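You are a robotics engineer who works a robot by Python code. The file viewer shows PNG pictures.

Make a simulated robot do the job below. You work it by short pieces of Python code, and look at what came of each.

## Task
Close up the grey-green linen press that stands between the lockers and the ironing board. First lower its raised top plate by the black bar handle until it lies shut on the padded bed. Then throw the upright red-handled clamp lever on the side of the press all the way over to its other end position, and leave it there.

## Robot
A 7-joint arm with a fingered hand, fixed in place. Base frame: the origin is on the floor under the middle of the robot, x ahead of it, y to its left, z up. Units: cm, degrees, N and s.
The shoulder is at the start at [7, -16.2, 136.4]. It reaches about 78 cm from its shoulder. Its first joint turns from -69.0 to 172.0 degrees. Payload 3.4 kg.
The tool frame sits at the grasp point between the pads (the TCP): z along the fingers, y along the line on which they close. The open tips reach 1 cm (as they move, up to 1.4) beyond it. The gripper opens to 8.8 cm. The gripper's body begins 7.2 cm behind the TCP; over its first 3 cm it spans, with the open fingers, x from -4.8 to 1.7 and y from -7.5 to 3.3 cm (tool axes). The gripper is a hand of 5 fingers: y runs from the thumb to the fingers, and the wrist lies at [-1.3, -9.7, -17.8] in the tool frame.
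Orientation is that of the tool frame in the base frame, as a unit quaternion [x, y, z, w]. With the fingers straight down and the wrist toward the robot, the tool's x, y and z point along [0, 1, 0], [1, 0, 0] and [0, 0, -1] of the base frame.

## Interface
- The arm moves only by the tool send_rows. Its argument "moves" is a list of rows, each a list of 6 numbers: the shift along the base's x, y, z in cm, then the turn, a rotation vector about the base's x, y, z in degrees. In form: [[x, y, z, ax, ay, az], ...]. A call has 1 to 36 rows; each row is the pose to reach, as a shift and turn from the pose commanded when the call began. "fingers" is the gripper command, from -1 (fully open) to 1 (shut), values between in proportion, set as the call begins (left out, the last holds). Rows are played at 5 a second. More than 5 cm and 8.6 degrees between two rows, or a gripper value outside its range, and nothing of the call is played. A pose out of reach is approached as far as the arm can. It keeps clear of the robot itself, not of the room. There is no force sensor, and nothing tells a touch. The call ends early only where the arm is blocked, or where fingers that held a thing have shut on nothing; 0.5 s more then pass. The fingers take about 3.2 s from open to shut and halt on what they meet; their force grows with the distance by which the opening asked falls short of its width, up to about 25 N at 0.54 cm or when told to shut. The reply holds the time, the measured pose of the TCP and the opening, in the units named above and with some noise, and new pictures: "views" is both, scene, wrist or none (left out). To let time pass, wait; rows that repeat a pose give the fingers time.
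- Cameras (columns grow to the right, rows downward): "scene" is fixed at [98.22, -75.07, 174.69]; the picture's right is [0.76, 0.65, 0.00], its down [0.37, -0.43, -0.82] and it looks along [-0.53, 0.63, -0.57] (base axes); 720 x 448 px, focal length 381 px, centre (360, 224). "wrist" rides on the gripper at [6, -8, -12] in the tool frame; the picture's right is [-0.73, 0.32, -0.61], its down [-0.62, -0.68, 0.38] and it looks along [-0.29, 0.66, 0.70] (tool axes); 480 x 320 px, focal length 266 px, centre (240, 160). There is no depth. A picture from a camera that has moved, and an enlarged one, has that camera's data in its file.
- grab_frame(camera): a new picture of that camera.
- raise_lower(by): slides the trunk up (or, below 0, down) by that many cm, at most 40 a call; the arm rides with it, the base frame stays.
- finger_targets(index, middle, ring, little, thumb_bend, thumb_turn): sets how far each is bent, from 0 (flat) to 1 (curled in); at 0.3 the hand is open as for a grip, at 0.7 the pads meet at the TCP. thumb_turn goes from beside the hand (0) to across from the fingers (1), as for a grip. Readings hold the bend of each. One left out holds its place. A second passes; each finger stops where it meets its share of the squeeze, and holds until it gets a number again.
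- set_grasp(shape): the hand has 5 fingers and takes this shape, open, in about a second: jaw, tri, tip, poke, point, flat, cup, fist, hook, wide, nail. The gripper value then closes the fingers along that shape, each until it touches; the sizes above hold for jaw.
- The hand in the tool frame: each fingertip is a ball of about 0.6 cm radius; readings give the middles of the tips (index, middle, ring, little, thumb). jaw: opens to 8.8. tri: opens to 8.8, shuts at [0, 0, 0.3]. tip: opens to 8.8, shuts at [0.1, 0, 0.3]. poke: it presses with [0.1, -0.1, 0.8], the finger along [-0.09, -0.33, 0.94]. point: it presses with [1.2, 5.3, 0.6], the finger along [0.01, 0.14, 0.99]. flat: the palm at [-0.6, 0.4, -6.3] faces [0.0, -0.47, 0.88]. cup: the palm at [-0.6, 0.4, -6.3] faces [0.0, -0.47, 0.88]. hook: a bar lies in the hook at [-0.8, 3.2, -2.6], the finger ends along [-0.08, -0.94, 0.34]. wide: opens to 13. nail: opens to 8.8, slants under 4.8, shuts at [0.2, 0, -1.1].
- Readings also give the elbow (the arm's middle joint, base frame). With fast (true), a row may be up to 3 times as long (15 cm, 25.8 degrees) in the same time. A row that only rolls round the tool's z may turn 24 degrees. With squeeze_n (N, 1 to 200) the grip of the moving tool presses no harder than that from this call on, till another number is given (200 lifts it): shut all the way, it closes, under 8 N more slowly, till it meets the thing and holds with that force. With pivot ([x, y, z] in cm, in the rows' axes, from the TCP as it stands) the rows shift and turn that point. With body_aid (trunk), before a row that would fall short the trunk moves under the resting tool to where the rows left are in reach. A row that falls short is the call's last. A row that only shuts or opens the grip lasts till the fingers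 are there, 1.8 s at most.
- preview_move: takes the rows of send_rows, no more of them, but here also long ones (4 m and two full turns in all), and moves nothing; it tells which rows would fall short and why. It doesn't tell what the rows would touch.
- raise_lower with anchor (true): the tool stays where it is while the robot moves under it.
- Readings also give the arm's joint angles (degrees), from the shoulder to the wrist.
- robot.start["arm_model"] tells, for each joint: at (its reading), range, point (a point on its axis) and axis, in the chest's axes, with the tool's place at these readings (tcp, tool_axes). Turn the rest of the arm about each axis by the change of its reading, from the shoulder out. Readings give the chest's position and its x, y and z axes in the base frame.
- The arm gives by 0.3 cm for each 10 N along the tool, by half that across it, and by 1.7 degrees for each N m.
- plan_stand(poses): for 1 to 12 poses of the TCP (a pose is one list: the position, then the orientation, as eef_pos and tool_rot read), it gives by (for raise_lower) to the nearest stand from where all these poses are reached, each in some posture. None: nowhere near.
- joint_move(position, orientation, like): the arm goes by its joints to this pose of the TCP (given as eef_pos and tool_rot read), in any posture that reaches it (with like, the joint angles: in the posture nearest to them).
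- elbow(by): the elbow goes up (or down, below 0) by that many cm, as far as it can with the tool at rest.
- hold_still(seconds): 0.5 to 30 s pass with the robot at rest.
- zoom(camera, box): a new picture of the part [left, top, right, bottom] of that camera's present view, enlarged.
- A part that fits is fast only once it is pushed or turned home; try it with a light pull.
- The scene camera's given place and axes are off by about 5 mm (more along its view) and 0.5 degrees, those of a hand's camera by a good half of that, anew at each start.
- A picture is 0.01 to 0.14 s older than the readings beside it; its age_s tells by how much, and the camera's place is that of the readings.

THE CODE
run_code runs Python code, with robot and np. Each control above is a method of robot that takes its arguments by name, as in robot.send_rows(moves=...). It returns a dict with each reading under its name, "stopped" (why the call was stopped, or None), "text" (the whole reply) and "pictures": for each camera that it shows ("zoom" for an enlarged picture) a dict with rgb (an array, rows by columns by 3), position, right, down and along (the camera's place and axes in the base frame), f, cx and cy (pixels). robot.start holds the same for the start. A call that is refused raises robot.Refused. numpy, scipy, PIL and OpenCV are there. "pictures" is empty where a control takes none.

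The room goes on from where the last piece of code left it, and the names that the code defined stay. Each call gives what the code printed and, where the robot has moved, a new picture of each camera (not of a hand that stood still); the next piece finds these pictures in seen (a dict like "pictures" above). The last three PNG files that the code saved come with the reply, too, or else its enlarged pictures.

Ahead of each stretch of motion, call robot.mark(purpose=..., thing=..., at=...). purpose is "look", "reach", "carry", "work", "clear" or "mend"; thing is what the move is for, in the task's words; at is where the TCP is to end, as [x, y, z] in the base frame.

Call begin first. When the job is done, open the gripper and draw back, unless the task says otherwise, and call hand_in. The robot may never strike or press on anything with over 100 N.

Request:
begin()

```text
The code runs in /workdir/runs/start0.
clock: 0.0
eef_pos: [45.55, -0.44, 158.34]
tool_rot: [0.707, 0.707, 0.001, -0.001]
finger_gap: 8.75
shape: jaw
bend: [0.3, 0.3, 0.3, 0.3, 0.3, 0.97]
fingertips: [[0.52, 4.93, 0.25], [-0.85, 5.07, 0.25], [-2.34, 5.05, -0.02], [-3.59, 4.78, -1.63], [-0.06, -5.04, 0.14]]
joint angles: [162.3, 6.9, -127.7, 64.9, 135.8, -80.8, 42.1]
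elbow: [18.07, -17.75, 165.47]
trunk travel left (down, up): [-85.0, 9.0]
chest position: [-0.05, -0.06, 136.4]
chest axes: [[1.0, 0.0004, -0.0004], [-0.0004, 1.0, 0.0009], [0.0004, -0.0009, 1.0]]
at 0 s; pictures: scene, wrist
```

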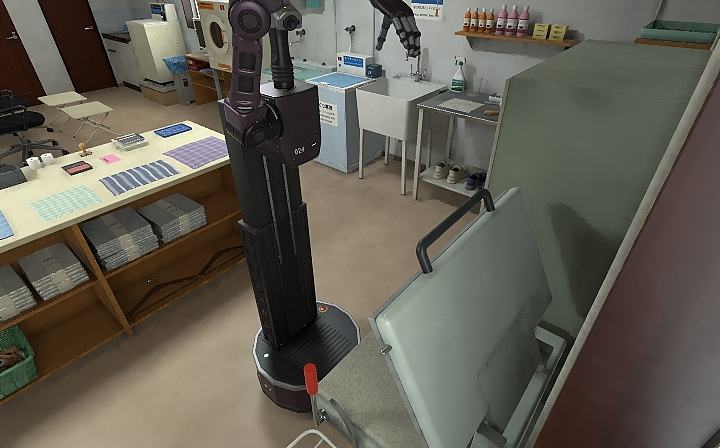

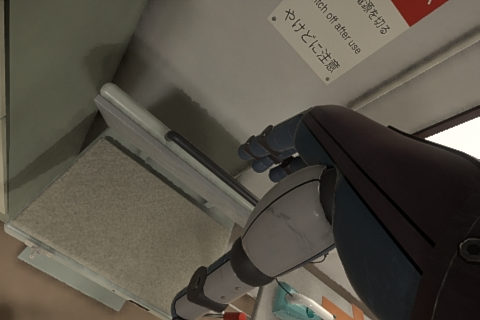

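```python
import pprint
from PIL import Image
for k,v in robot.start.items():
    if k!='pictures': print(k, v)
for c,p in robot.start['pictures'].items():
    print(c,{k:v for k,v in p.items() if k!='rgb'})
def up(p,name,s=2):
    im=Image.fromarray(p['rgb']); im.resize((im.width*s,im.height*s),Image.LANCZOS).save(name)
up(robot.start['pictures']['scene'],'s.png');up(robot.start['pictures']['wrist'],'w.png',3)
z=robot.zoom(camera='scene',box=[270,300,510,448]); print({k:v for k,v in z['pictures']['zoom'].items() if k!='rgb'}); up(z['pictures']['zoom'],'z.png',2)
```

```text
stopped None
text clock: 0.0
eef_pos: [45.55, -0.44, 158.34]
tool_rot: [0.707, 0.707, 0.001, -0.001]
finger_gap: 8.75
shape: jaw
bend: [0.3, 0.3, 0.3, 0.3, 0.3, 0.97]
fingertips: [[0.52, 4.93, 0.25], [-0.85, 5.07, 0.25], [-2.34, 5.05, -0.02], [-3.59, 4.78, -1.63], [-0.06, -5.04, 0.14]]
joint angles: [162.3, 6.9, -127.7, 64.9, 135.8, -80.8, 42.1]
elbow: [18.07, -17.75, 165.47]
trunk travel left (down, up): [-85.0, 9.0]
chest position: [-0.05, -0.06, 136.4]
chest axes: [[1.0, 0.0004, -0.0004], [-0.0004, 1.0, 0.0009], [0.0004, -0.0009, 1.0]]
clock 0.0
eef_pos [45.55, -0.44, 158.34]
tool_rot [0.707, 0.707, 0.001, -0.001]
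finger_gap 8.75
shape jaw
bend [0.3, 0.3, 0.3, 0.3, 0.3, 0.97]
fingertips [[0.52, 4.93, 0.25], [-0.85, 5.07, 0.25], [-2.34, 5.05, -0.02], [-3.59, 4.78, -1.63], [-0.06, -5.04, 0.14]]
joint angles [162.3, 6.9, -127.7, 64.9, 135.8, -80.8, 42.1]
elbow [18.07, -17.75, 165.47]
trunk travel left (down, up) [-85.0, 9.0]
chest position [-0.05, -0.06, 136.4]
chest axes [[1.0, 0.0004, -0.0004], [-0.0004, 1.0, 0.0009], [0.0004, -0.0009, 1.0]]
arm_model {'at': [162.29, 6.9, -127.67, 64.92, 135.76, -80.79, 42.09], 'range': [[-66.0, 170.0], [-23.0, 147.0], [-147.0, 147.0], [2.0, 144.0], [-164.0, 164.0], [-81.0, 81.0], [-172.0, 172.0]], 'point': [[6.95, -9.39, 0.01], [6.95, -16.04, 0.02], [9.74, -17.15, 8.78], [18.01, -17.49, 28.97], [23.74, -13.22, 34.15], [35.84, -1.49, 39.73], [39.15, -1.49, 35.34]], 'axis': [[0.0, -1.0, 0.0009], [0.9527, -0.0003, -0.3038], [0.3016, -0.1193, 0.9459], [-0.7318, 0.607, 0.3099], [0.6814, 0.661, 0.3143], [0.5342, -0.7426, 0.404], [0.603, -0.0002, -0.7977]], 'slides': [False, False, False, False, False, False, False], 'tcp': [45.55, -0.23, 21.96], 'tool_axes': [[0.0007, 1.0, 0.0003], [1.0, -0.0007, 0.0015], [0.0015, 0.0003, -1.0]]}
scene {'position': array([ 98.22, -75.07, 174.69]), 'right': array([0.762 , 0.6476, 0.    ]), 'down': array([ 0.3664, -0.4312, -0.8245]), 'along': array([-0.5339,  0.6283, -0.5659]), 'f': 381.2, 'cx': 360.0, 'cy': 224.0, 'age_s': 0.026}
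wrist {'position': array([ 37.79,   5.34, 170.29]), 'right': array([ 0.3206, -0.7286,  0.6053]), 'down': array([-0.6806, -0.6217, -0.3878]), 'along': array([ 0.6588, -0.2876, -0.6952]), 'f': 265.9, 'cx': 240.0, 'cy': 160.0, 'age_s': 0.038}
{'position': array([ 98.22, -75.07, 174.69]), 'right': array([0.762 , 0.6476, 0.    ]), 'down': array([ 0.3664, -0.4312, -0.8245]), 'along': array([-0.5339,  0.6283, -0.5659]), 'f': 1143.7, 'cx': 270.0, 'cy': -224.0, 'age_s': 0.026}
at 0 s; pictures: s.png, w.png, z.png
```

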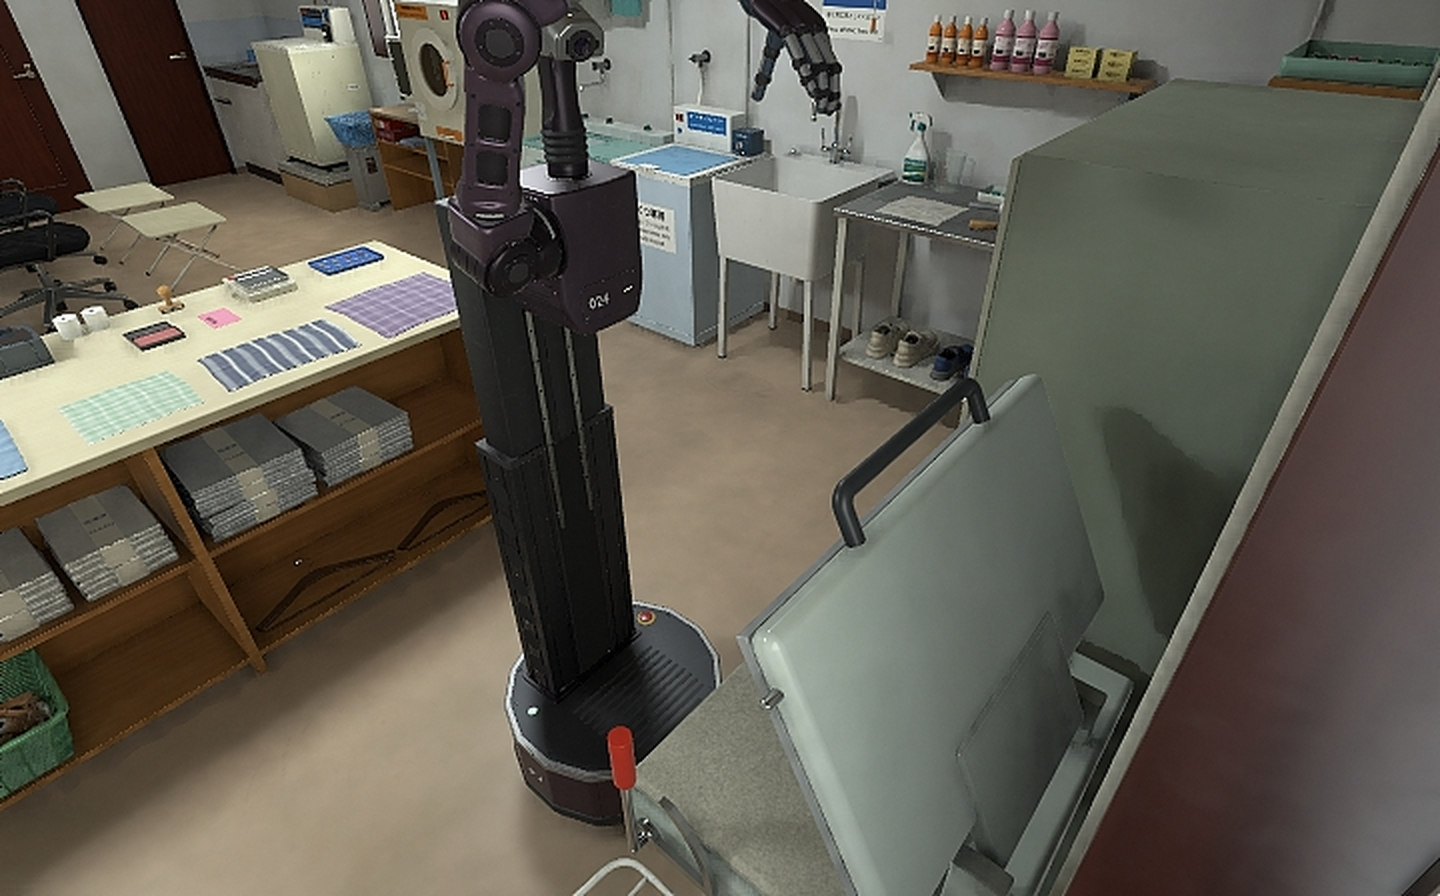

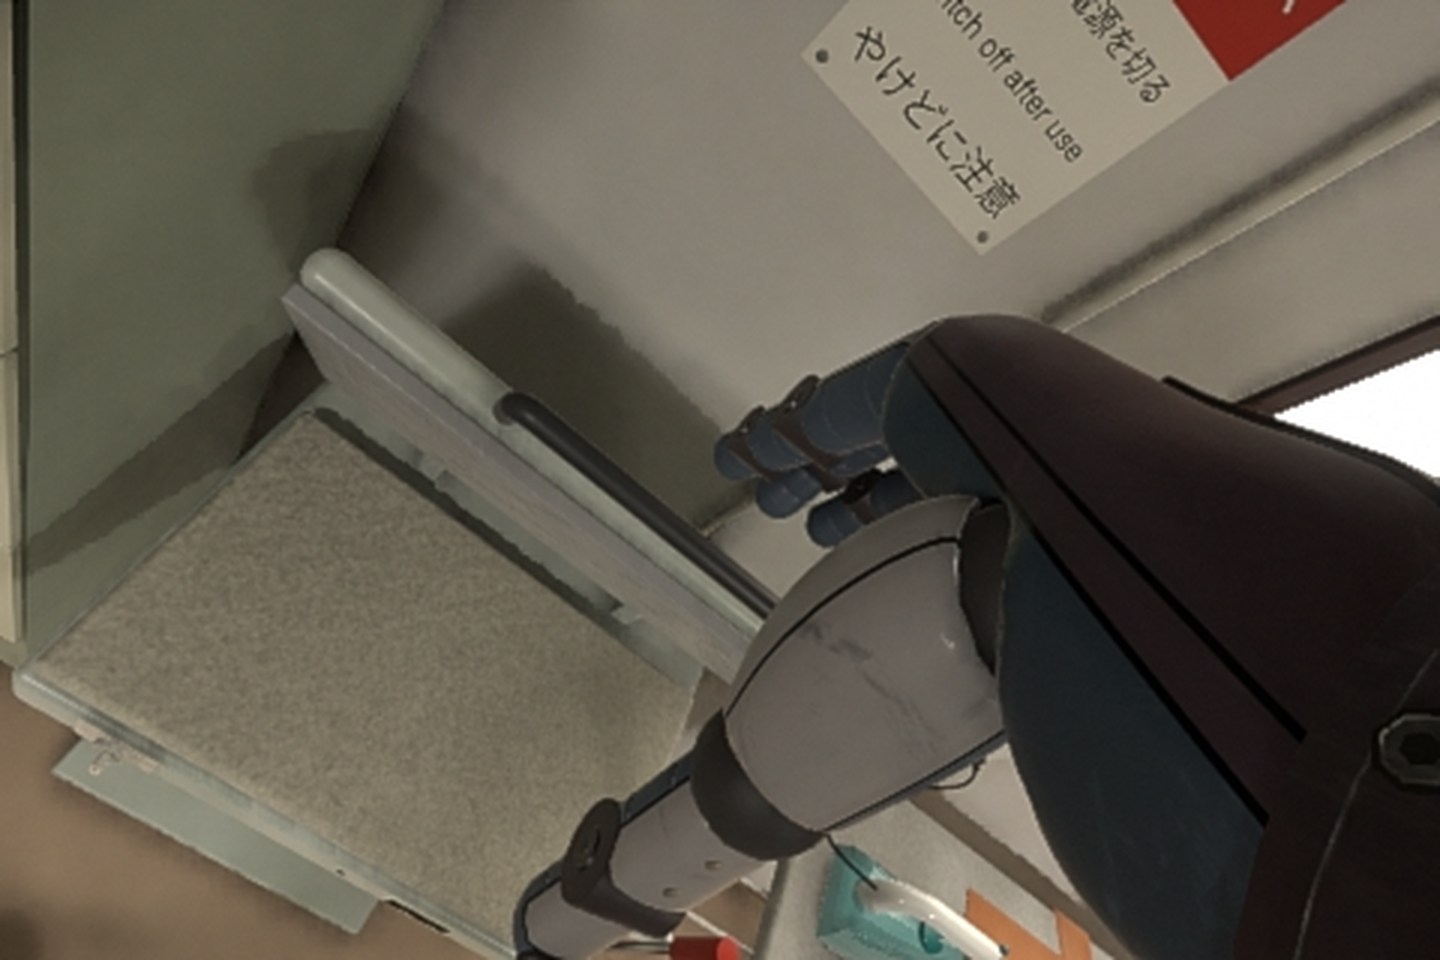

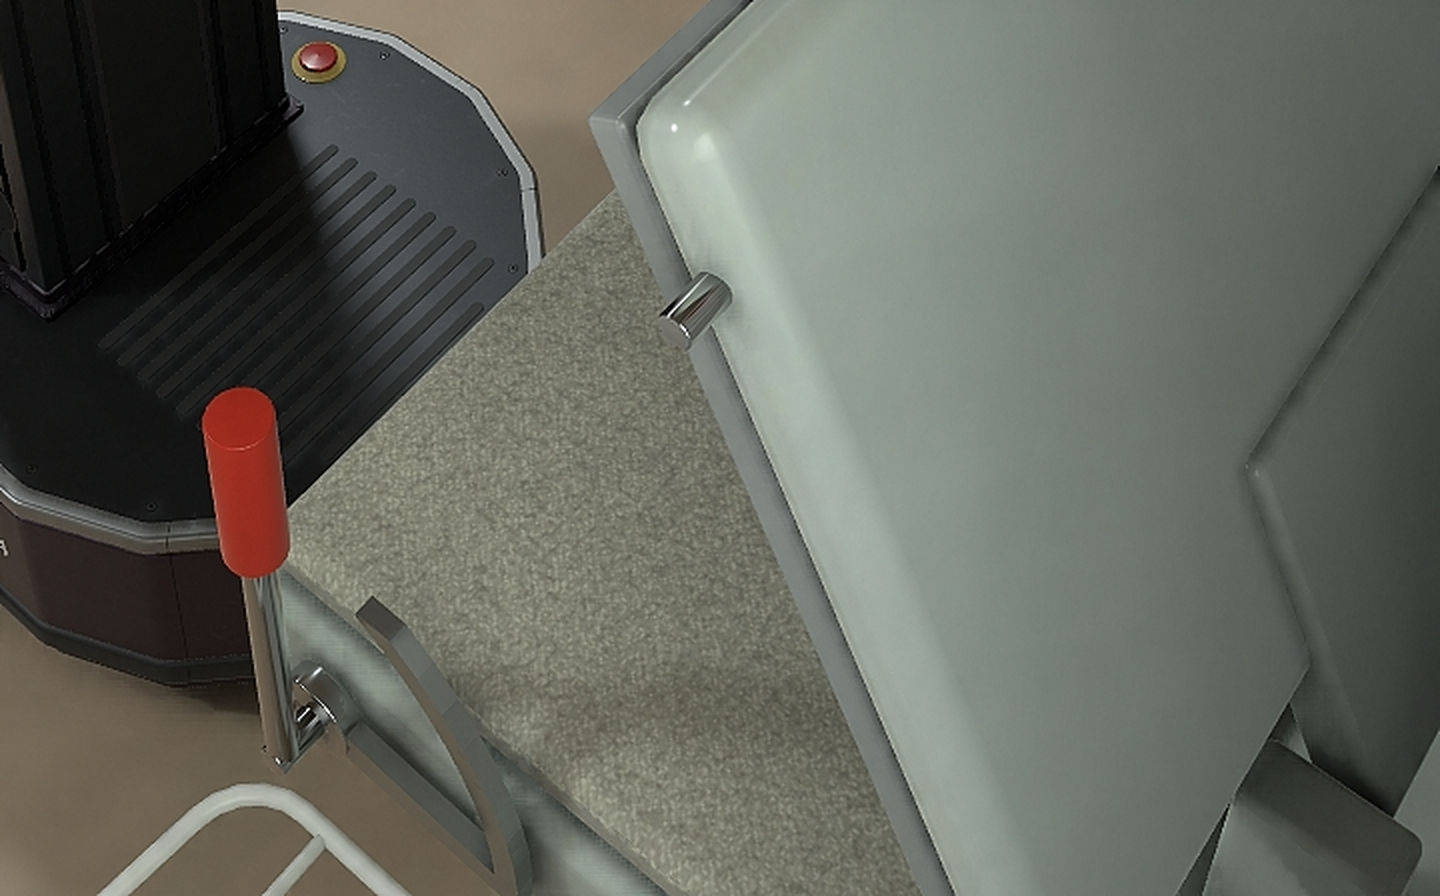

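```python
Z={}
def zoom(cam,box,name,s=2):
    z=robot.zoom(camera=cam,box=box)['pictures']['zoom']; Z[name]=z; up(z,name+'.png',s); print(name,z['rgb'].shape,z['f'],z['cx'],z['cy']); return z
Z['lev']=z['pictures']['zoom']
zoom('scene',[380,170,560,282],'a')
zoom('wrist',[80,70,260,190],'b',3)
zoom('scene',[420,310,640,448],'c')
```

```text
a (448, 720, 3) 1525.0 -80.0 216.0
b (320, 480, 3) 709.1 426.7 240.0
c (448, 720, 3) 1237.7 -191.9 -279.2
at 0 s; pictures: a.png, b.png, c.png
```

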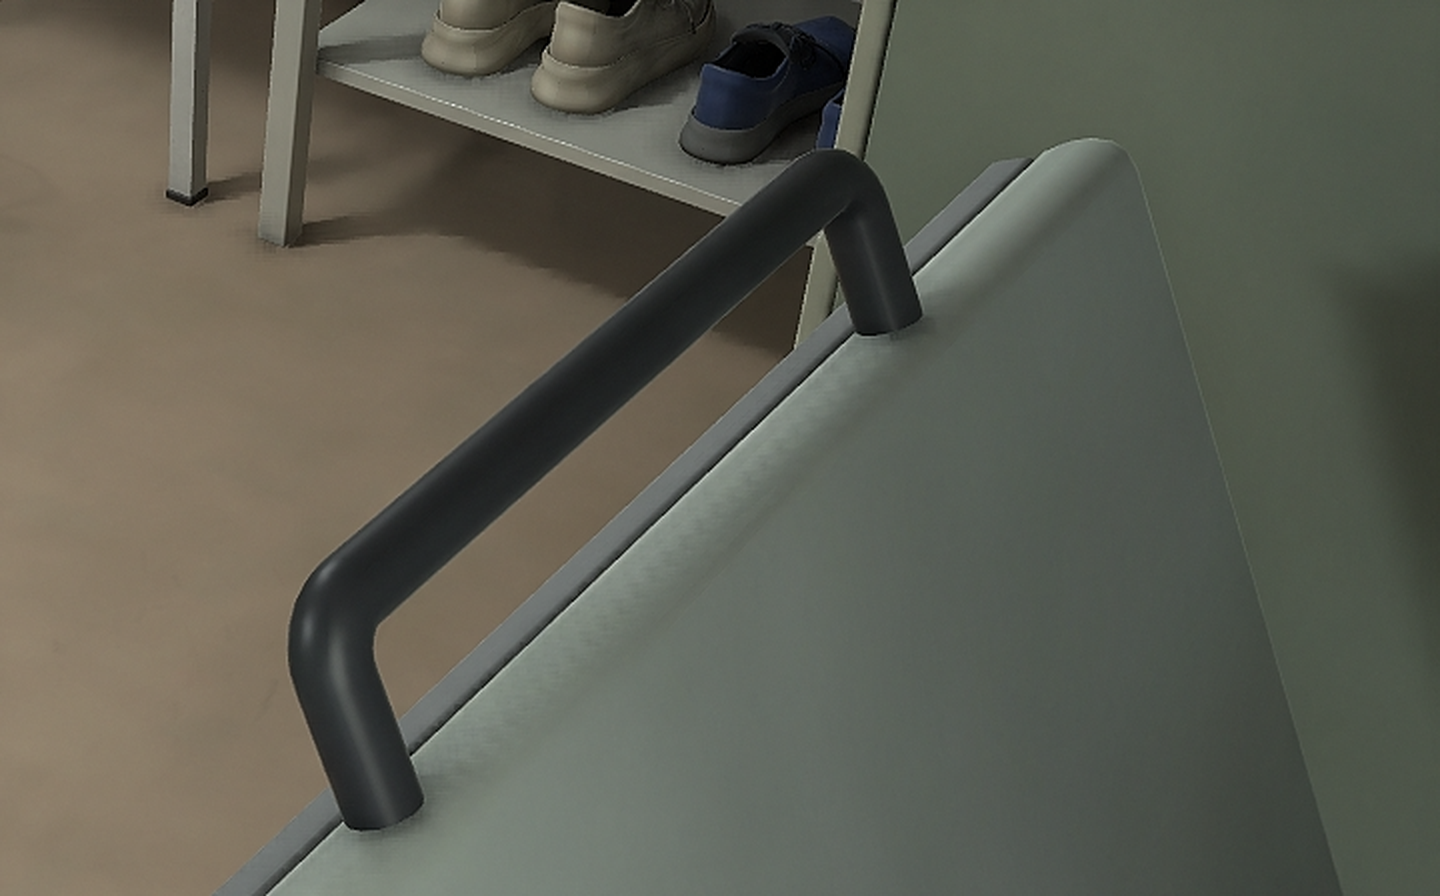

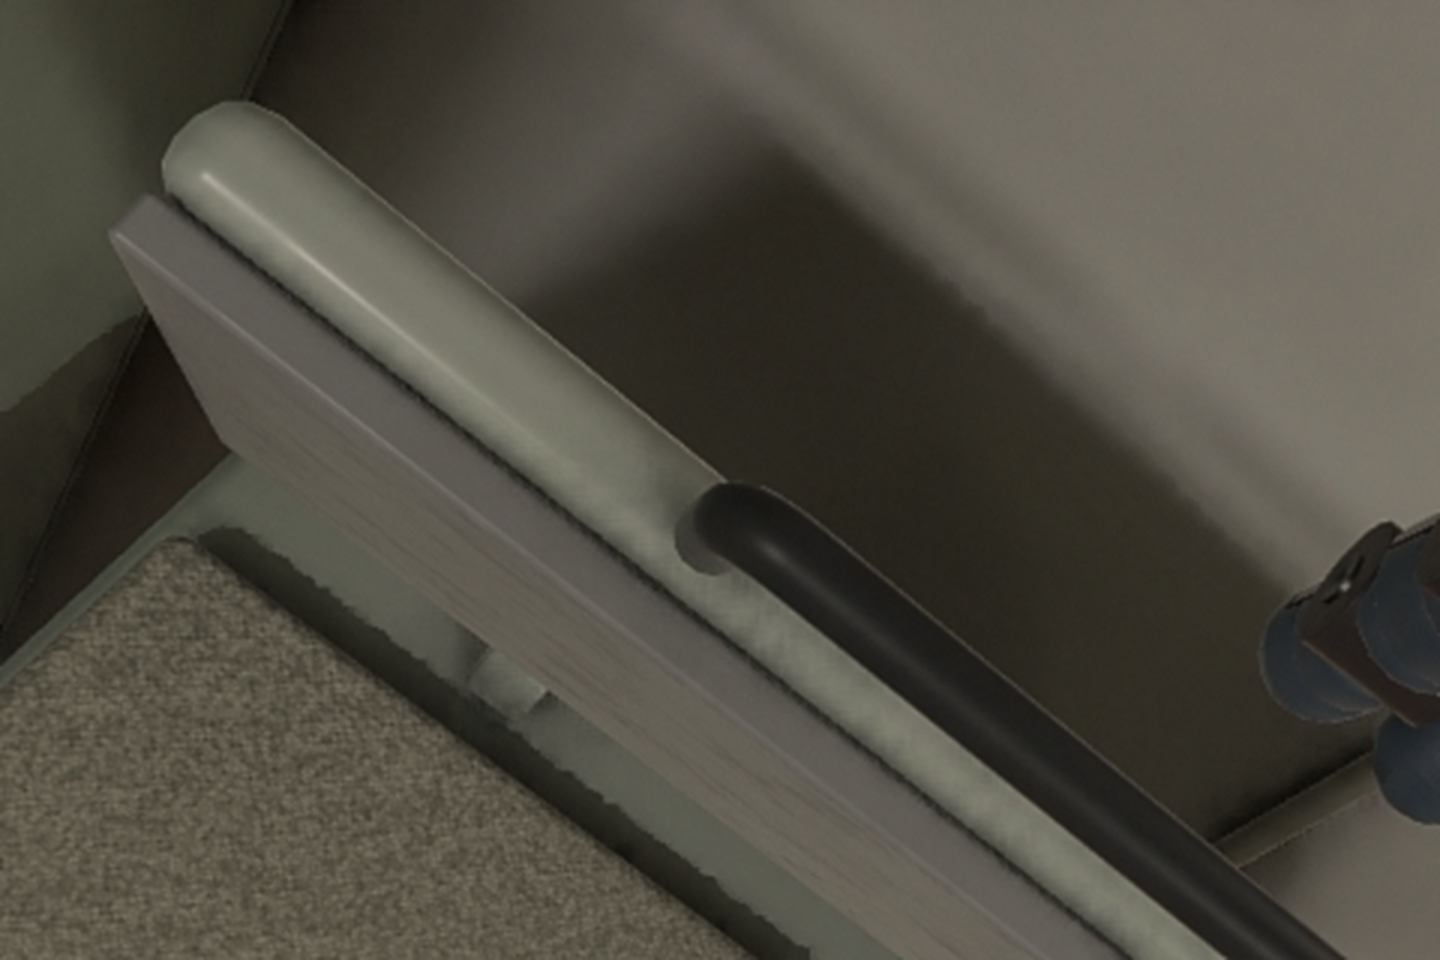

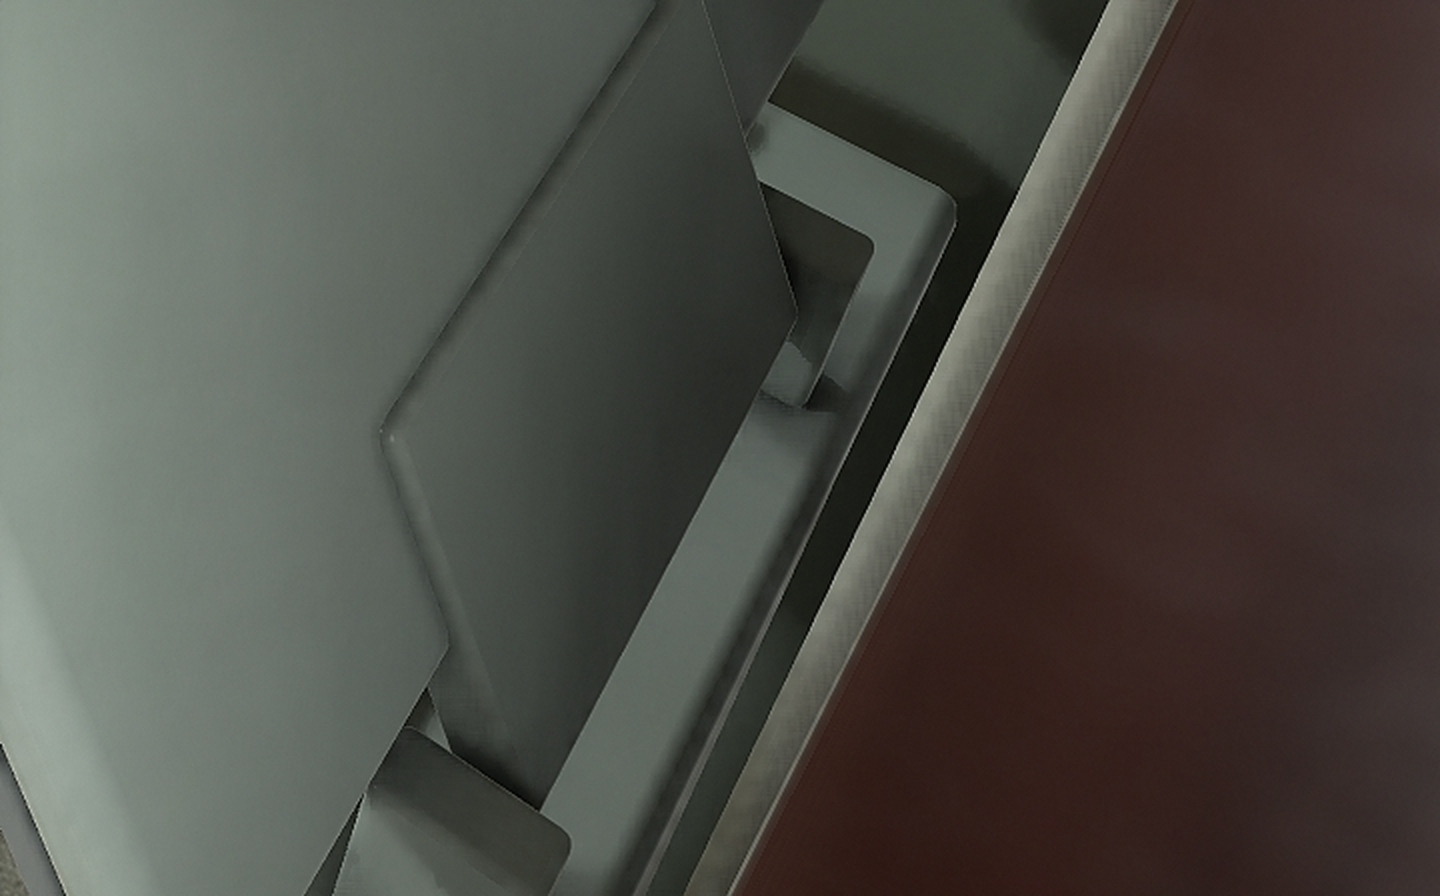

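```python
zoom('wrist',[160,240,280,320],'d',3)
zoom('wrist',[0,200,180,320],'e',3)
zoom('wrist',[90,120,270,240],'f',3)
```

```text
d (320, 480, 3) 1063.7 320.0 -320.0
e (320, 480, 3) 709.1 640.0 -106.7
f (320, 480, 3) 709.1 400.0 106.7
at 0 s; pictures: d.png, e.png, f.png
```

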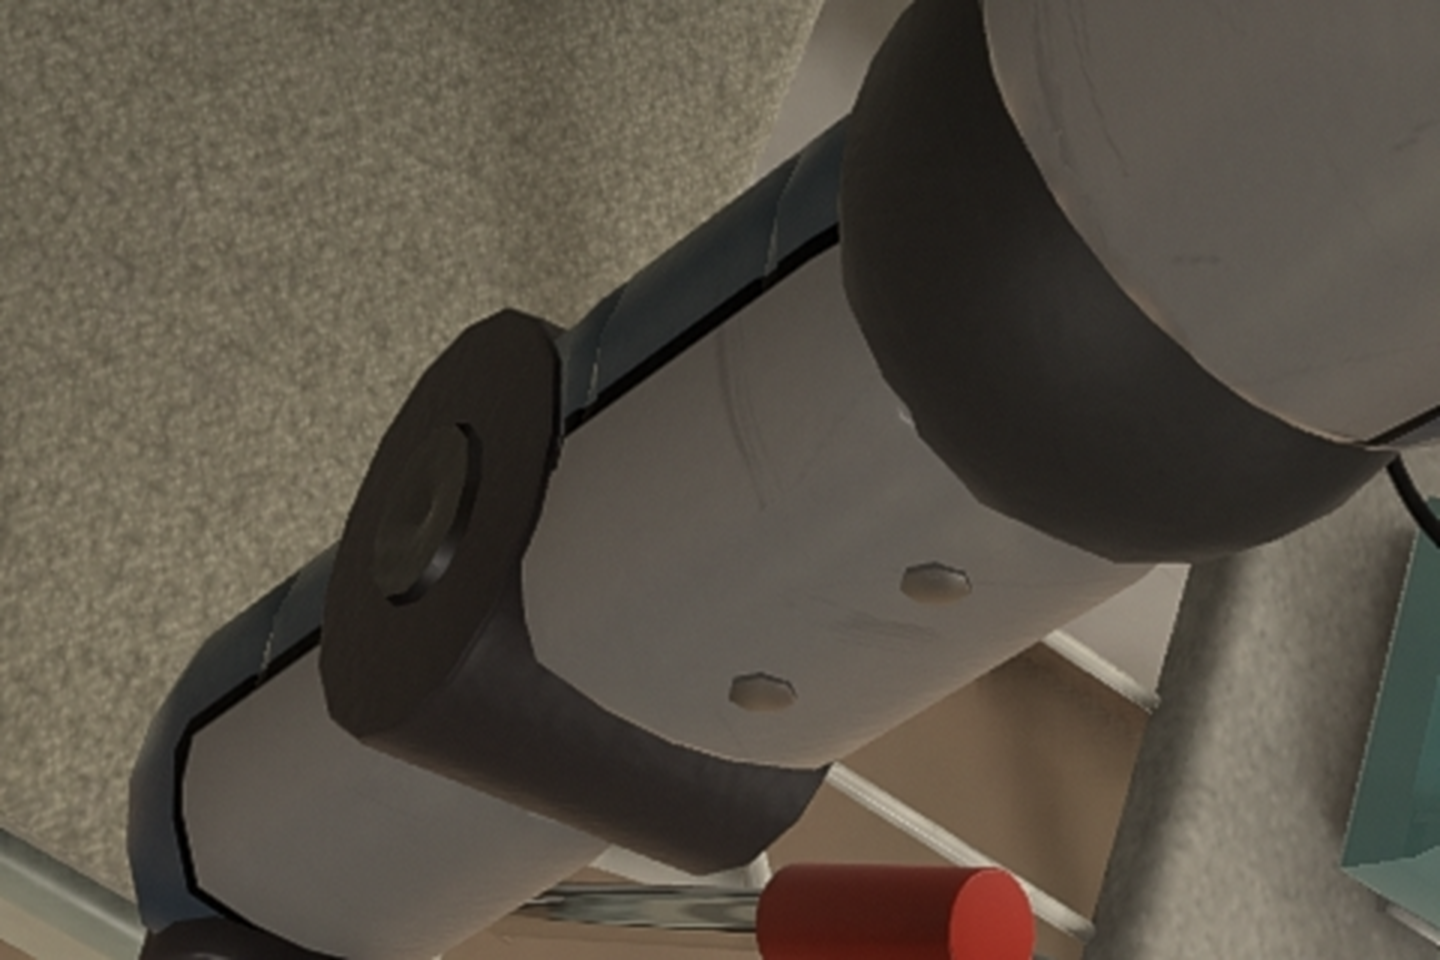

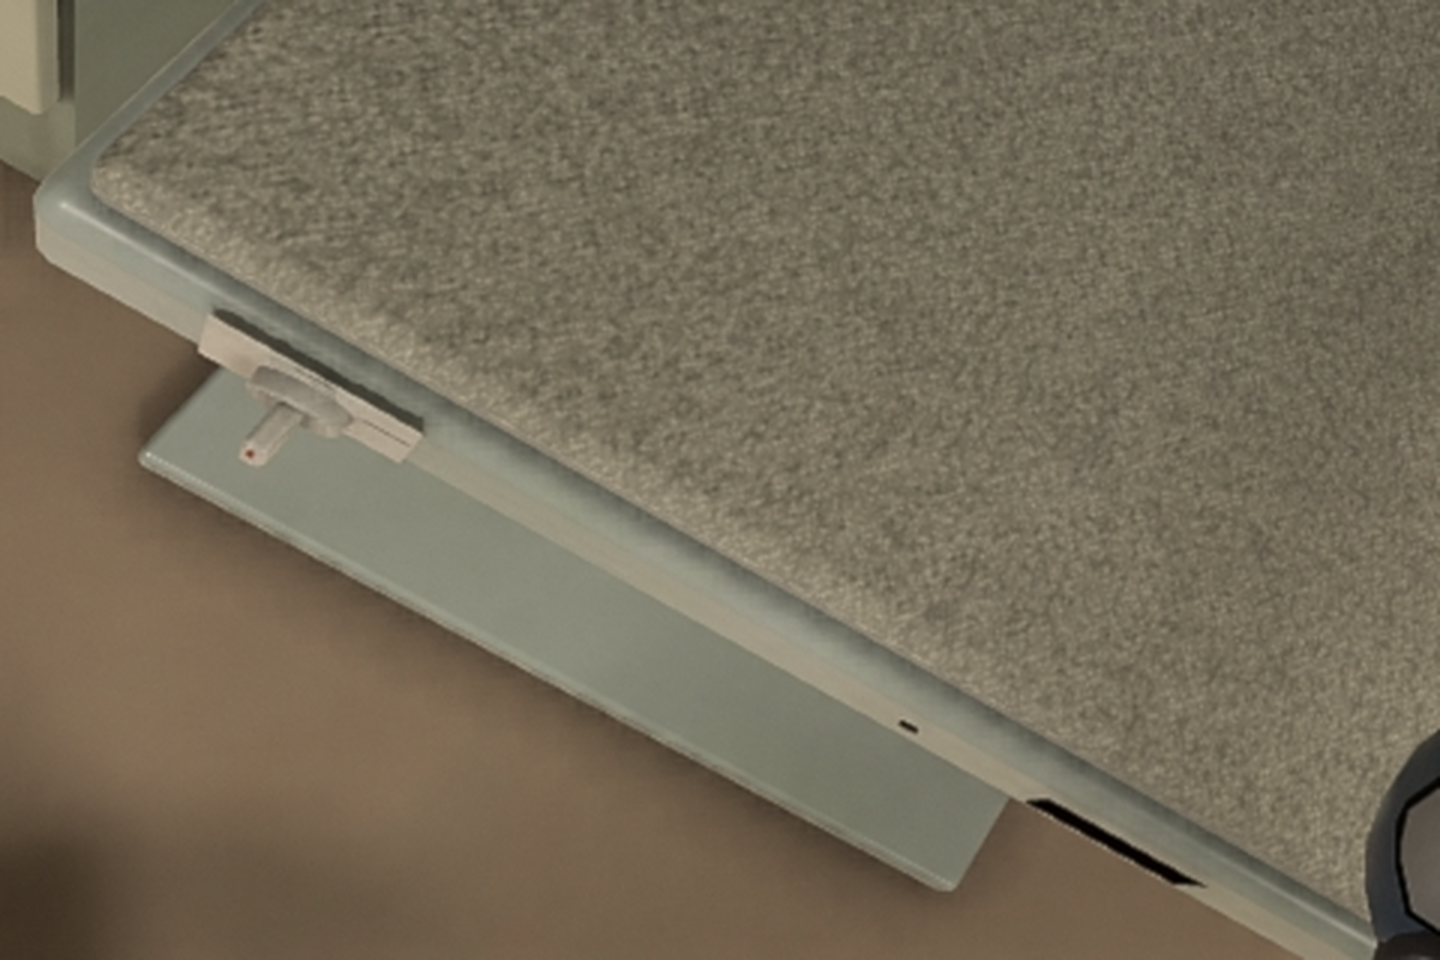

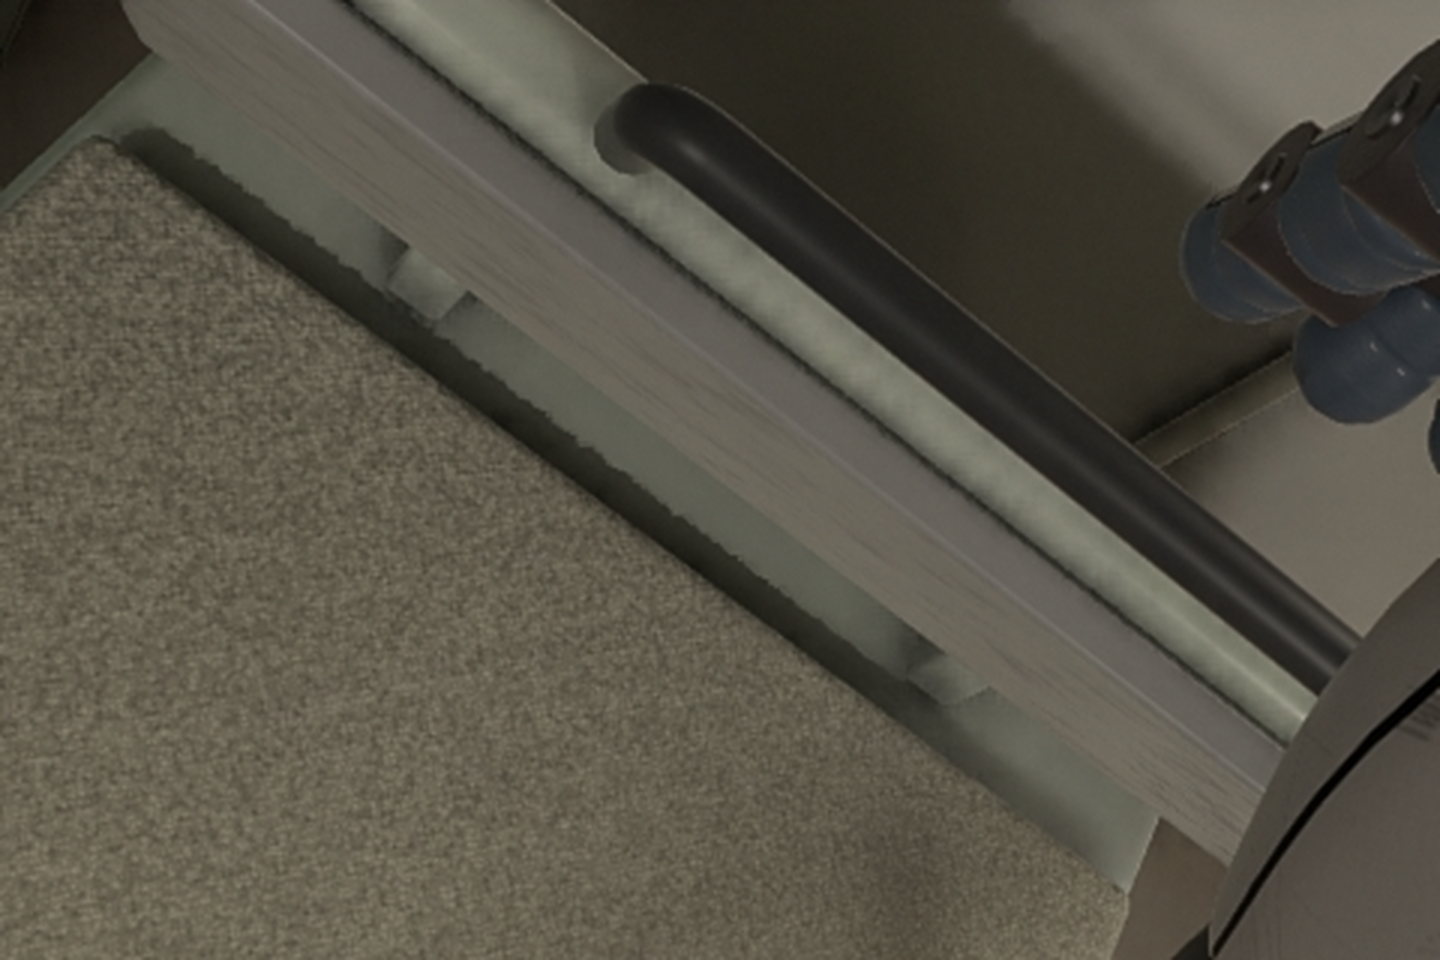

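```python
np.set_printoptions(precision=2,suppress=True)
SC={'a':2,'b':3,'c':2,'d':3,'e':3,'f':3,'lev':2,'s':2,'w':3}
Z['s']=robot.start['pictures']['scene'];Z['w']=robot.start['pictures']['wrist']
def ray(n,u,v):
    p=Z[n];s=SC[n]
    d=np.array(p['along'])+np.array(p['right'])*(u/s-p['cx'])/p['f']+np.array(p['down'])*(v/s-p['cy'])/p['f']
    return np.array(p['position'],float),d/np.linalg.norm(d)
def tri(*obs):
    A=np.zeros((3,3));b=np.zeros(3);rs=[ray(*o) for o in obs]
    for o,d in rs:
        M=np.eye(3)-np.outer(d,d);A+=M;b+=M@o
    X=np.linalg.solve(A,b)
    return X,np.array([np.linalg.norm(np.cross(X-o,d)) for o,d in rs])
def onpl(n,u,v,ax,val):
    o,d=ray(n,u,v);return o+d*(val-o[ax])/d[ax]
def proj(n,X):
    p=Z[n];s=SC[n];d=np.array(X)-p['position'];z=d@p['along']
    return np.array([p['cx']+p['f']*(d@p['right'])/z,p['cy']+p['f']*(d@p['down'])/z])*s
def plane(n,a,b):
    o,d1=ray(n,*a);_,d2=ray(n,*b);N=np.cross(d1,d2);N/=np.linalg.norm(N);return N,N@o
def line(p1,p2,y=0):
    d=np.cross(p1[0],p2[0]);d/=np.linalg.norm(d)
    return np.linalg.solve(np.array([p1[0],p2[0],[0,1,0]]),[p1[1],p2[1],y]),d
print('red top',tri(('lev',239,417),('d',992,921)))
print('plate corner L low',tri(('a',995,161),('b',112,236)))
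print('handle foot L',tri(('a',890,320),('b',713,540)))
print('handle bend L',tri(('a',842,178),('b',742,522)))
pa=plane('a',(372,582),(800,207)); pb=plane('f',(720,160),(1330,655))
for y in(-25,-12,0):print('bar',line(pa,pb,y))
pa=plane('a',(215,893),(995,161)); pb=plane('b',(112,236),(1030,950))
for y in(-35,-12,15):print('edge',line(pa,pb,y))
pa=plane('lev',(290,510),(615,192)); pb=plane('e',(110,185),(1350,895))
for y in(-35,-12,15):print('bed front',line(pa,pb,y))
```

```text
red top (array([ 57.2 , -43.7 , 102.17]), array([0.07, 0.07]))
plate corner L low (array([ 69.54,  18.08, 124.06]), array([0.36, 0.36]))
handle foot L (array([ 72.13,   3.33, 125.96]), array([0.36, 0.36]))
handle bend L (array([ 69.9 ,   3.24, 130.03]), array([0.31, 0.31]))
bar (array([ 69.92, -25.  , 129.83]), array([-0.  ,  1.  ,  0.01]))
bar (array([ 69.86, -12.  , 129.91]), array([-0.  ,  1.  ,  0.01]))
bar (array([ 69.81,   0.  , 129.99]), array([-0.  ,  1.  ,  0.01]))
edge (array([ 69.6 , -35.  , 123.24]), array([-0.  ,  1.  ,  0.01]))
edge (array([ 69.53, -12.  , 123.42]), array([-0.  ,  1.  ,  0.01]))
edge (array([ 69.45,  15.  , 123.63]), array([-0.  ,  1.  ,  0.01]))
bed front (array([ 52.39, -35.  ,  84.66]), array([0.  , 1.  , 0.01]))
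bed front (array([ 52.41, -12.  ,  84.93]), array([0.  , 1.  , 0.01]))
bed front (array([52.44, 15.  , 85.25]), array([0.  , 1.  , 0.01]))
at 0 s; pictures: none, as the robot has not moved
```

```python
print('bend R',onpl('a',335,615,2,129.85),onpl('a',335,615,0,69.9))
print('foot R',onpl('a',383,805,2,125.8),onpl('a',383,805,0,72.13))
c=onpl('lev',591,121,2,123.25);print('plate corner R',c,onpl('lev',591,121,0,69.6))
yR=c[1]
e=onpl('lev',920,893,1,yR);print(e,np.degrees(np.arctan2(c[2]-e[2],e[0]-c[0])))
c1=onpl('b',112,236,1,18.1);e1=onpl('b',222,440,1,18.1);print(c1,e1,np.degrees(np.arctan2(c1[2]-e1[2],e1[0]-c1[0])),np.linalg.norm(c1-e1))
c1=onpl('s',1040,383,1,18.1);e1=onpl('s',1103,597,1,18.1);print(c1,e1,np.degrees(np.arctan2(c1[2]-e1[2],e1[0]-c1[0])),np.linalg.norm(c1-e1))
for n,u,v in[('e',92,175),('f',95,137),('f',1128,892),('lev',283,520),('lev',690,890)]:print('bed',onpl(n,u,v,2,85))
print('pin base',onpl('lev',713,290,1,yR),'pin end',onpl('lev',675,330,1,yR-2.4))
for y in(-43.7,):
  print('lever foot',onpl('lev',281,755,1,y),'red low',onpl('lev',256,550,1,y),'top',onpl('lev',239,417,1,y))
for y in(-40,-41,-41.5,-42):
  print(y,'hub',onpl('lev',322,705,1,y),'hook tip',onpl('lev',366,605,1,y),'hook root',onpl('lev',510,890,1,y))
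print('bar dia', 83/2/1525*np.linalg.norm(np.array([70,-22,129])-Z['a']['position']))
print('red dia', 72/2/1143.7*((np.array([57.2,-43.7,102.2])-Z['a']['position'])@Z['a']['along']))
zoom('scene',[460,390,550,446],'g');zoom('scene',[505,320,595,376],'h');zoom('scene',[290,390,380,446],'i');SC.update(g=2,h=2,i=2)
```

```text
bend R [ 69.93 -23.51 129.85] [ 69.9  -23.46 129.8 ]
foot R [ 72.3  -24.41 125.8 ] [ 72.13 -24.07 125.47]
plate corner R [ 69.81 -39.34 123.25] [ 69.6  -39.08 122.86]
[ 83.98 -39.34  97.09] 61.55428330087989
[ 69.83  18.1  123.09] [85.77 18.1  93.29] 61.864090870768564 33.7946720694076
[ 73.82  18.1  125.4 ] [89.7  18.1  96.77] 60.991778685795 32.737636735110684
bed [52.48 18.   85.  ]
bed [85.92 17.95 85.  ]
bed [ 86.16 -39.4   85.  ]
bed [ 52.68 -38.49  85.  ]
bed [ 75.15 -39.26  85.  ]
pin base [ 74.45 -39.34 119.46] pin end [ 74.87 -41.74 120.43]
lever foot [ 57.36 -43.7   79.15] red low [ 57.36 -43.7   93.98] top [ 57.31 -43.7  102.24]
-40 hub [ 55.86 -40.    76.13] hook tip [ 59.22 -40.    87.56] hook root [ 66.78 -40.    74.68]
-41 hub [ 57.07 -41.    78.94] hook tip [ 60.33 -41.    90.04] hook root [ 67.67 -41.    77.54]
-41.5 hub [ 57.67 -41.5   80.34] hook tip [ 60.89 -41.5   91.28] hook root [ 68.12 -41.5   78.96]
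-42 hub [ 58.27 -42.    81.75] hook tip [ 61.44 -42.    92.53] hook root [ 68.57 -42.    80.39]
bar dia 2.054611682006524
red dia 2.6010036198303745
g (448, 720, 3) 3050.0 -800.0 -1328.0
h (448, 720, 3) 3050.0 -1160.0 -768.0
i (448, 720, 3) 3050.0 560.0 -1328.0
at 0 s; pictures: g.png, h.png, i.png
```

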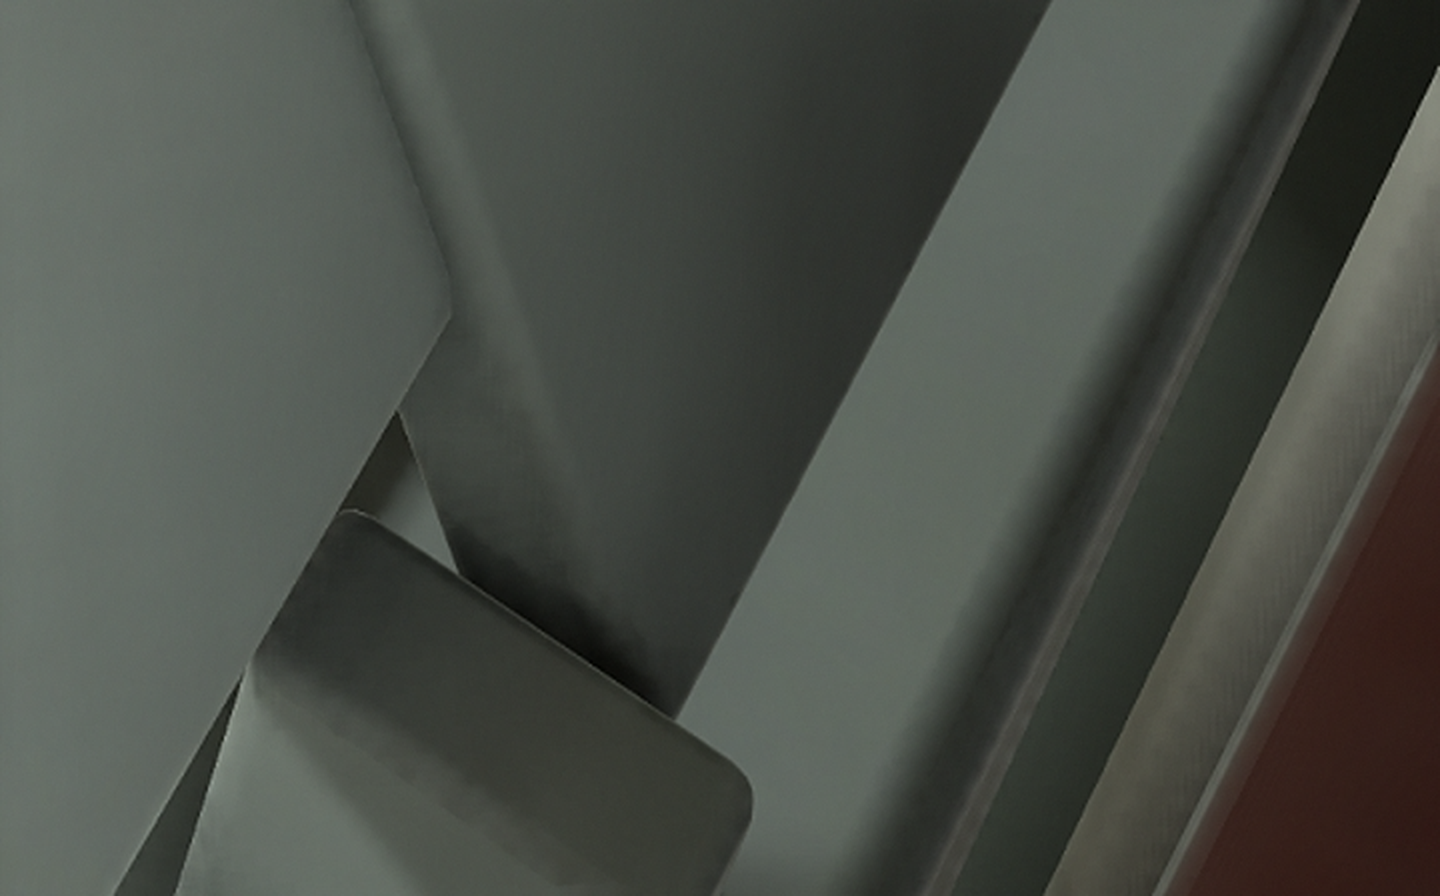

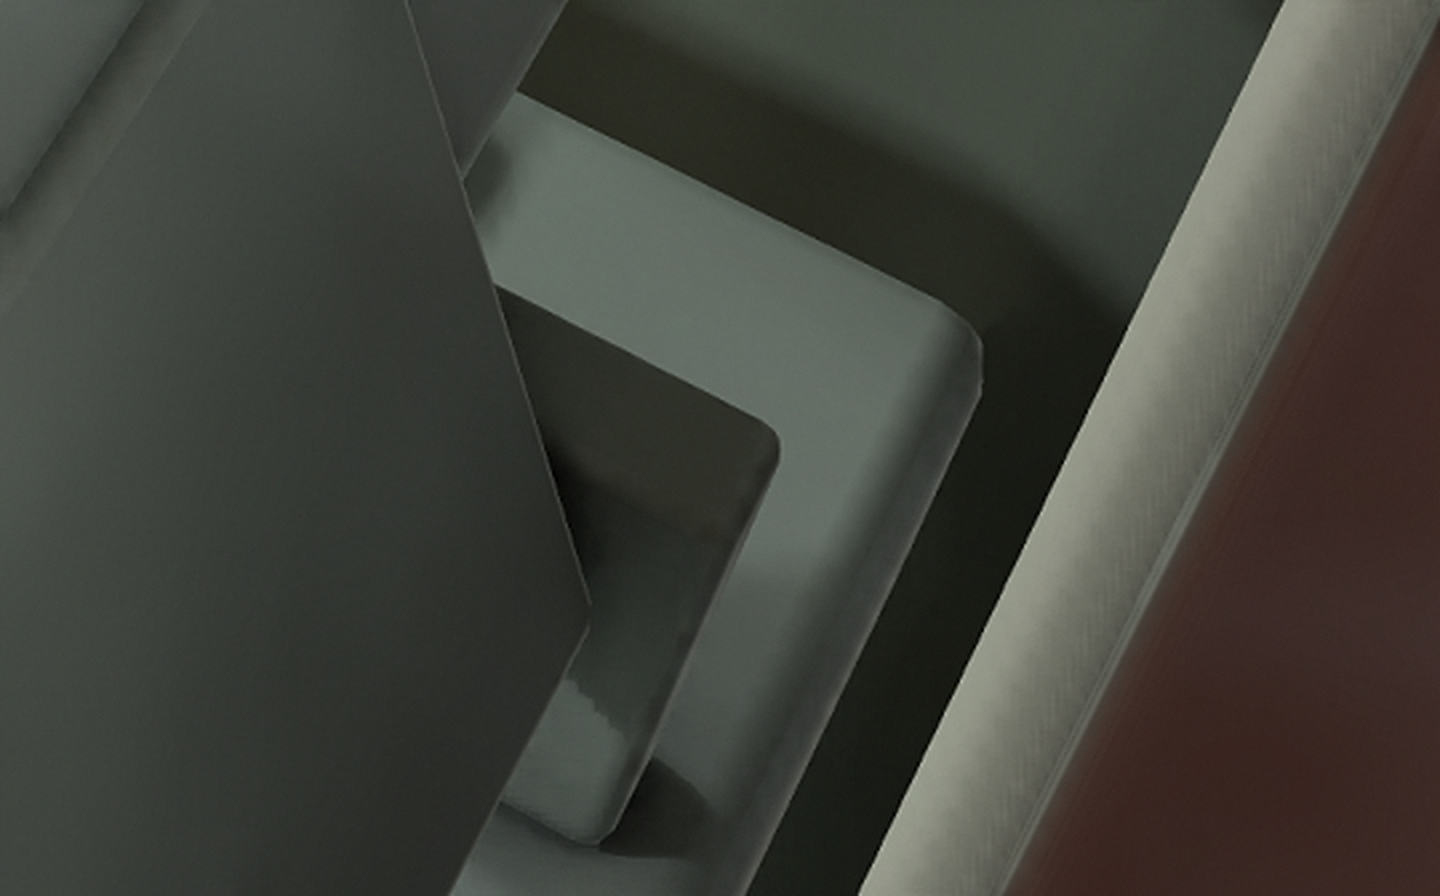

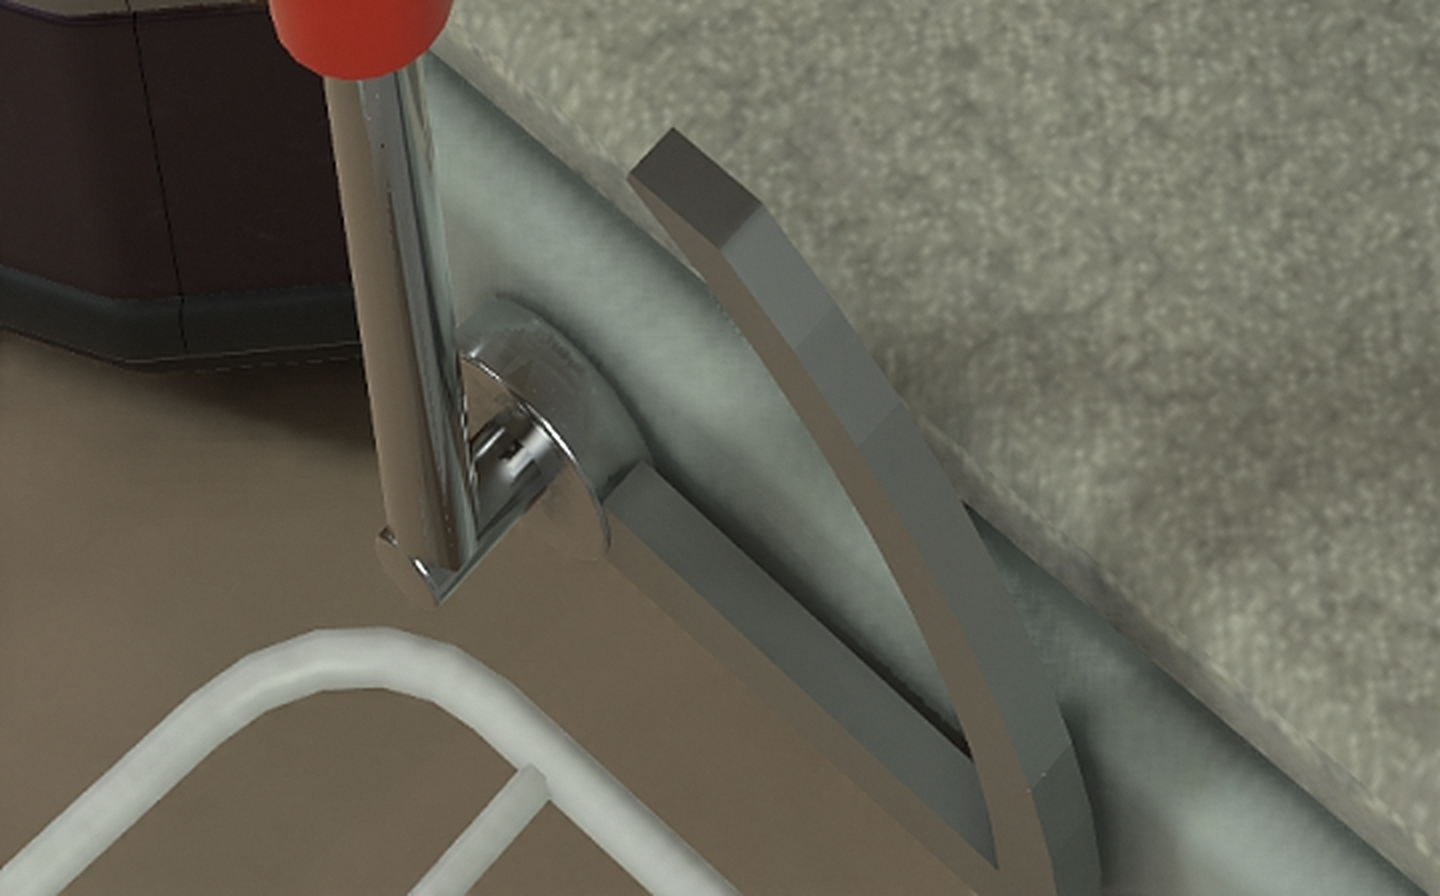

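```python
from scipy.spatial.transform import Rotation as R, Slerp
for z_ in (82,83):
    print([onpl('f',u,v,2,z_) for u,v in[(388,292),(432,320),(910,680),(945,705)]], onpl('h',600,848,2,z_),onpl('h',975,320,2,z_))
for z_ in (91,92,93):
    print(z_,[onpl('g',u,v,2,z_) for u,v in[(245,668),(345,503),(765,778)]],onpl('h',787,432,2,z_))
def Rp(p):
    p=np.radians(p);z=np.array([np.cos(p),0,-np.sin(p)]);x=np.array([0,1.,0]);return R.from_matrix(np.c_[x,np.cross(z,x),z])
H=np.array([92.9,0,89.7]);B0=np.array([69.87,-10,129.9])
def bar(a):  # a = degrees closed
    h=H.copy();h[1]=B0[1];return h+R.from_rotvec([0,-a,0],degrees=True).apply(B0-h)
print(bar(61.6))
cur=(np.array(robot.start['eef_pos']),R.from_quat(robot.start['tool_rot']))
def rows(poses,c=None):
    c=c or cur
    return [list(map(float,np.r_[p-c[0],(r*c[1].inv()).as_rotvec(degrees=True)])) for p,r in poses]
def gp(a,p,dz=1.0):
    r=Rp(p);return bar(a)+r.apply([0,0,dz]),r
for p0,p1 in[(80,18.4),(75,30)]:
    ps=[gp(0,p0,-7),gp(0,p0)]+[gp(61.6*t,p0+(p1-p0)*t) for t in np.linspace(.1,1,10)]
    print(robot.preview_move(moves=rows(ps))['text'])
```

```text
[array([90.07,  5.22, 82.  ]), array([90.27,  2.97, 82.  ]), array([ 90.13, -25.38,  82.  ]), array([ 90.18, -27.61,  82.  ])] [95.51  5.27 82.  ] [96.99 21.04 82.  ]
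[array([89.48,  5.22, 83.  ]), array([89.67,  3.  , 83.  ]), array([ 89.54, -25.03,  83.  ]), array([ 89.59, -27.24,  83.  ])] [95.54  4.4  83.  ] [97.01 20.   83.  ]
91 [array([ 89.67, -26.5 ,  91.  ]), array([ 89.69, -23.53,  91.  ]), array([ 95.6 , -23.34,  91.  ])] [95.45  7.33 91.  ]
92 [array([ 89.77, -27.08,  92.  ]), array([ 89.79, -24.14,  92.  ]), array([ 95.63, -23.96,  92.  ])] [95.48  6.34 92.  ]
93 [array([ 89.87, -27.66,  93.  ]), array([ 89.89, -24.76,  93.  ]), array([ 95.67, -24.58,  93.  ])] [95.51  5.36 93.  ]
[ 46.58 -10.    88.56]
every row is in reach
fingertips at the last pose, as now bent (base frame): [[49.3, -9.4, 92.9], [49.5, -10.8, 92.9], [49.2, -12.2, 93.0], [47.6, -13.5, 93.3], [46.1, -9.9, 83.5]]
every row is in reach
fingertips at the last pose, as now bent (base frame): [[50.1, -9.4, 92.2], [50.3, -10.8, 92.3], [50.0, -12.2, 92.4], [48.5, -13.5, 93.0], [45.1, -9.9, 83.7]]
at 0 s; pictures: scene, wrist
```

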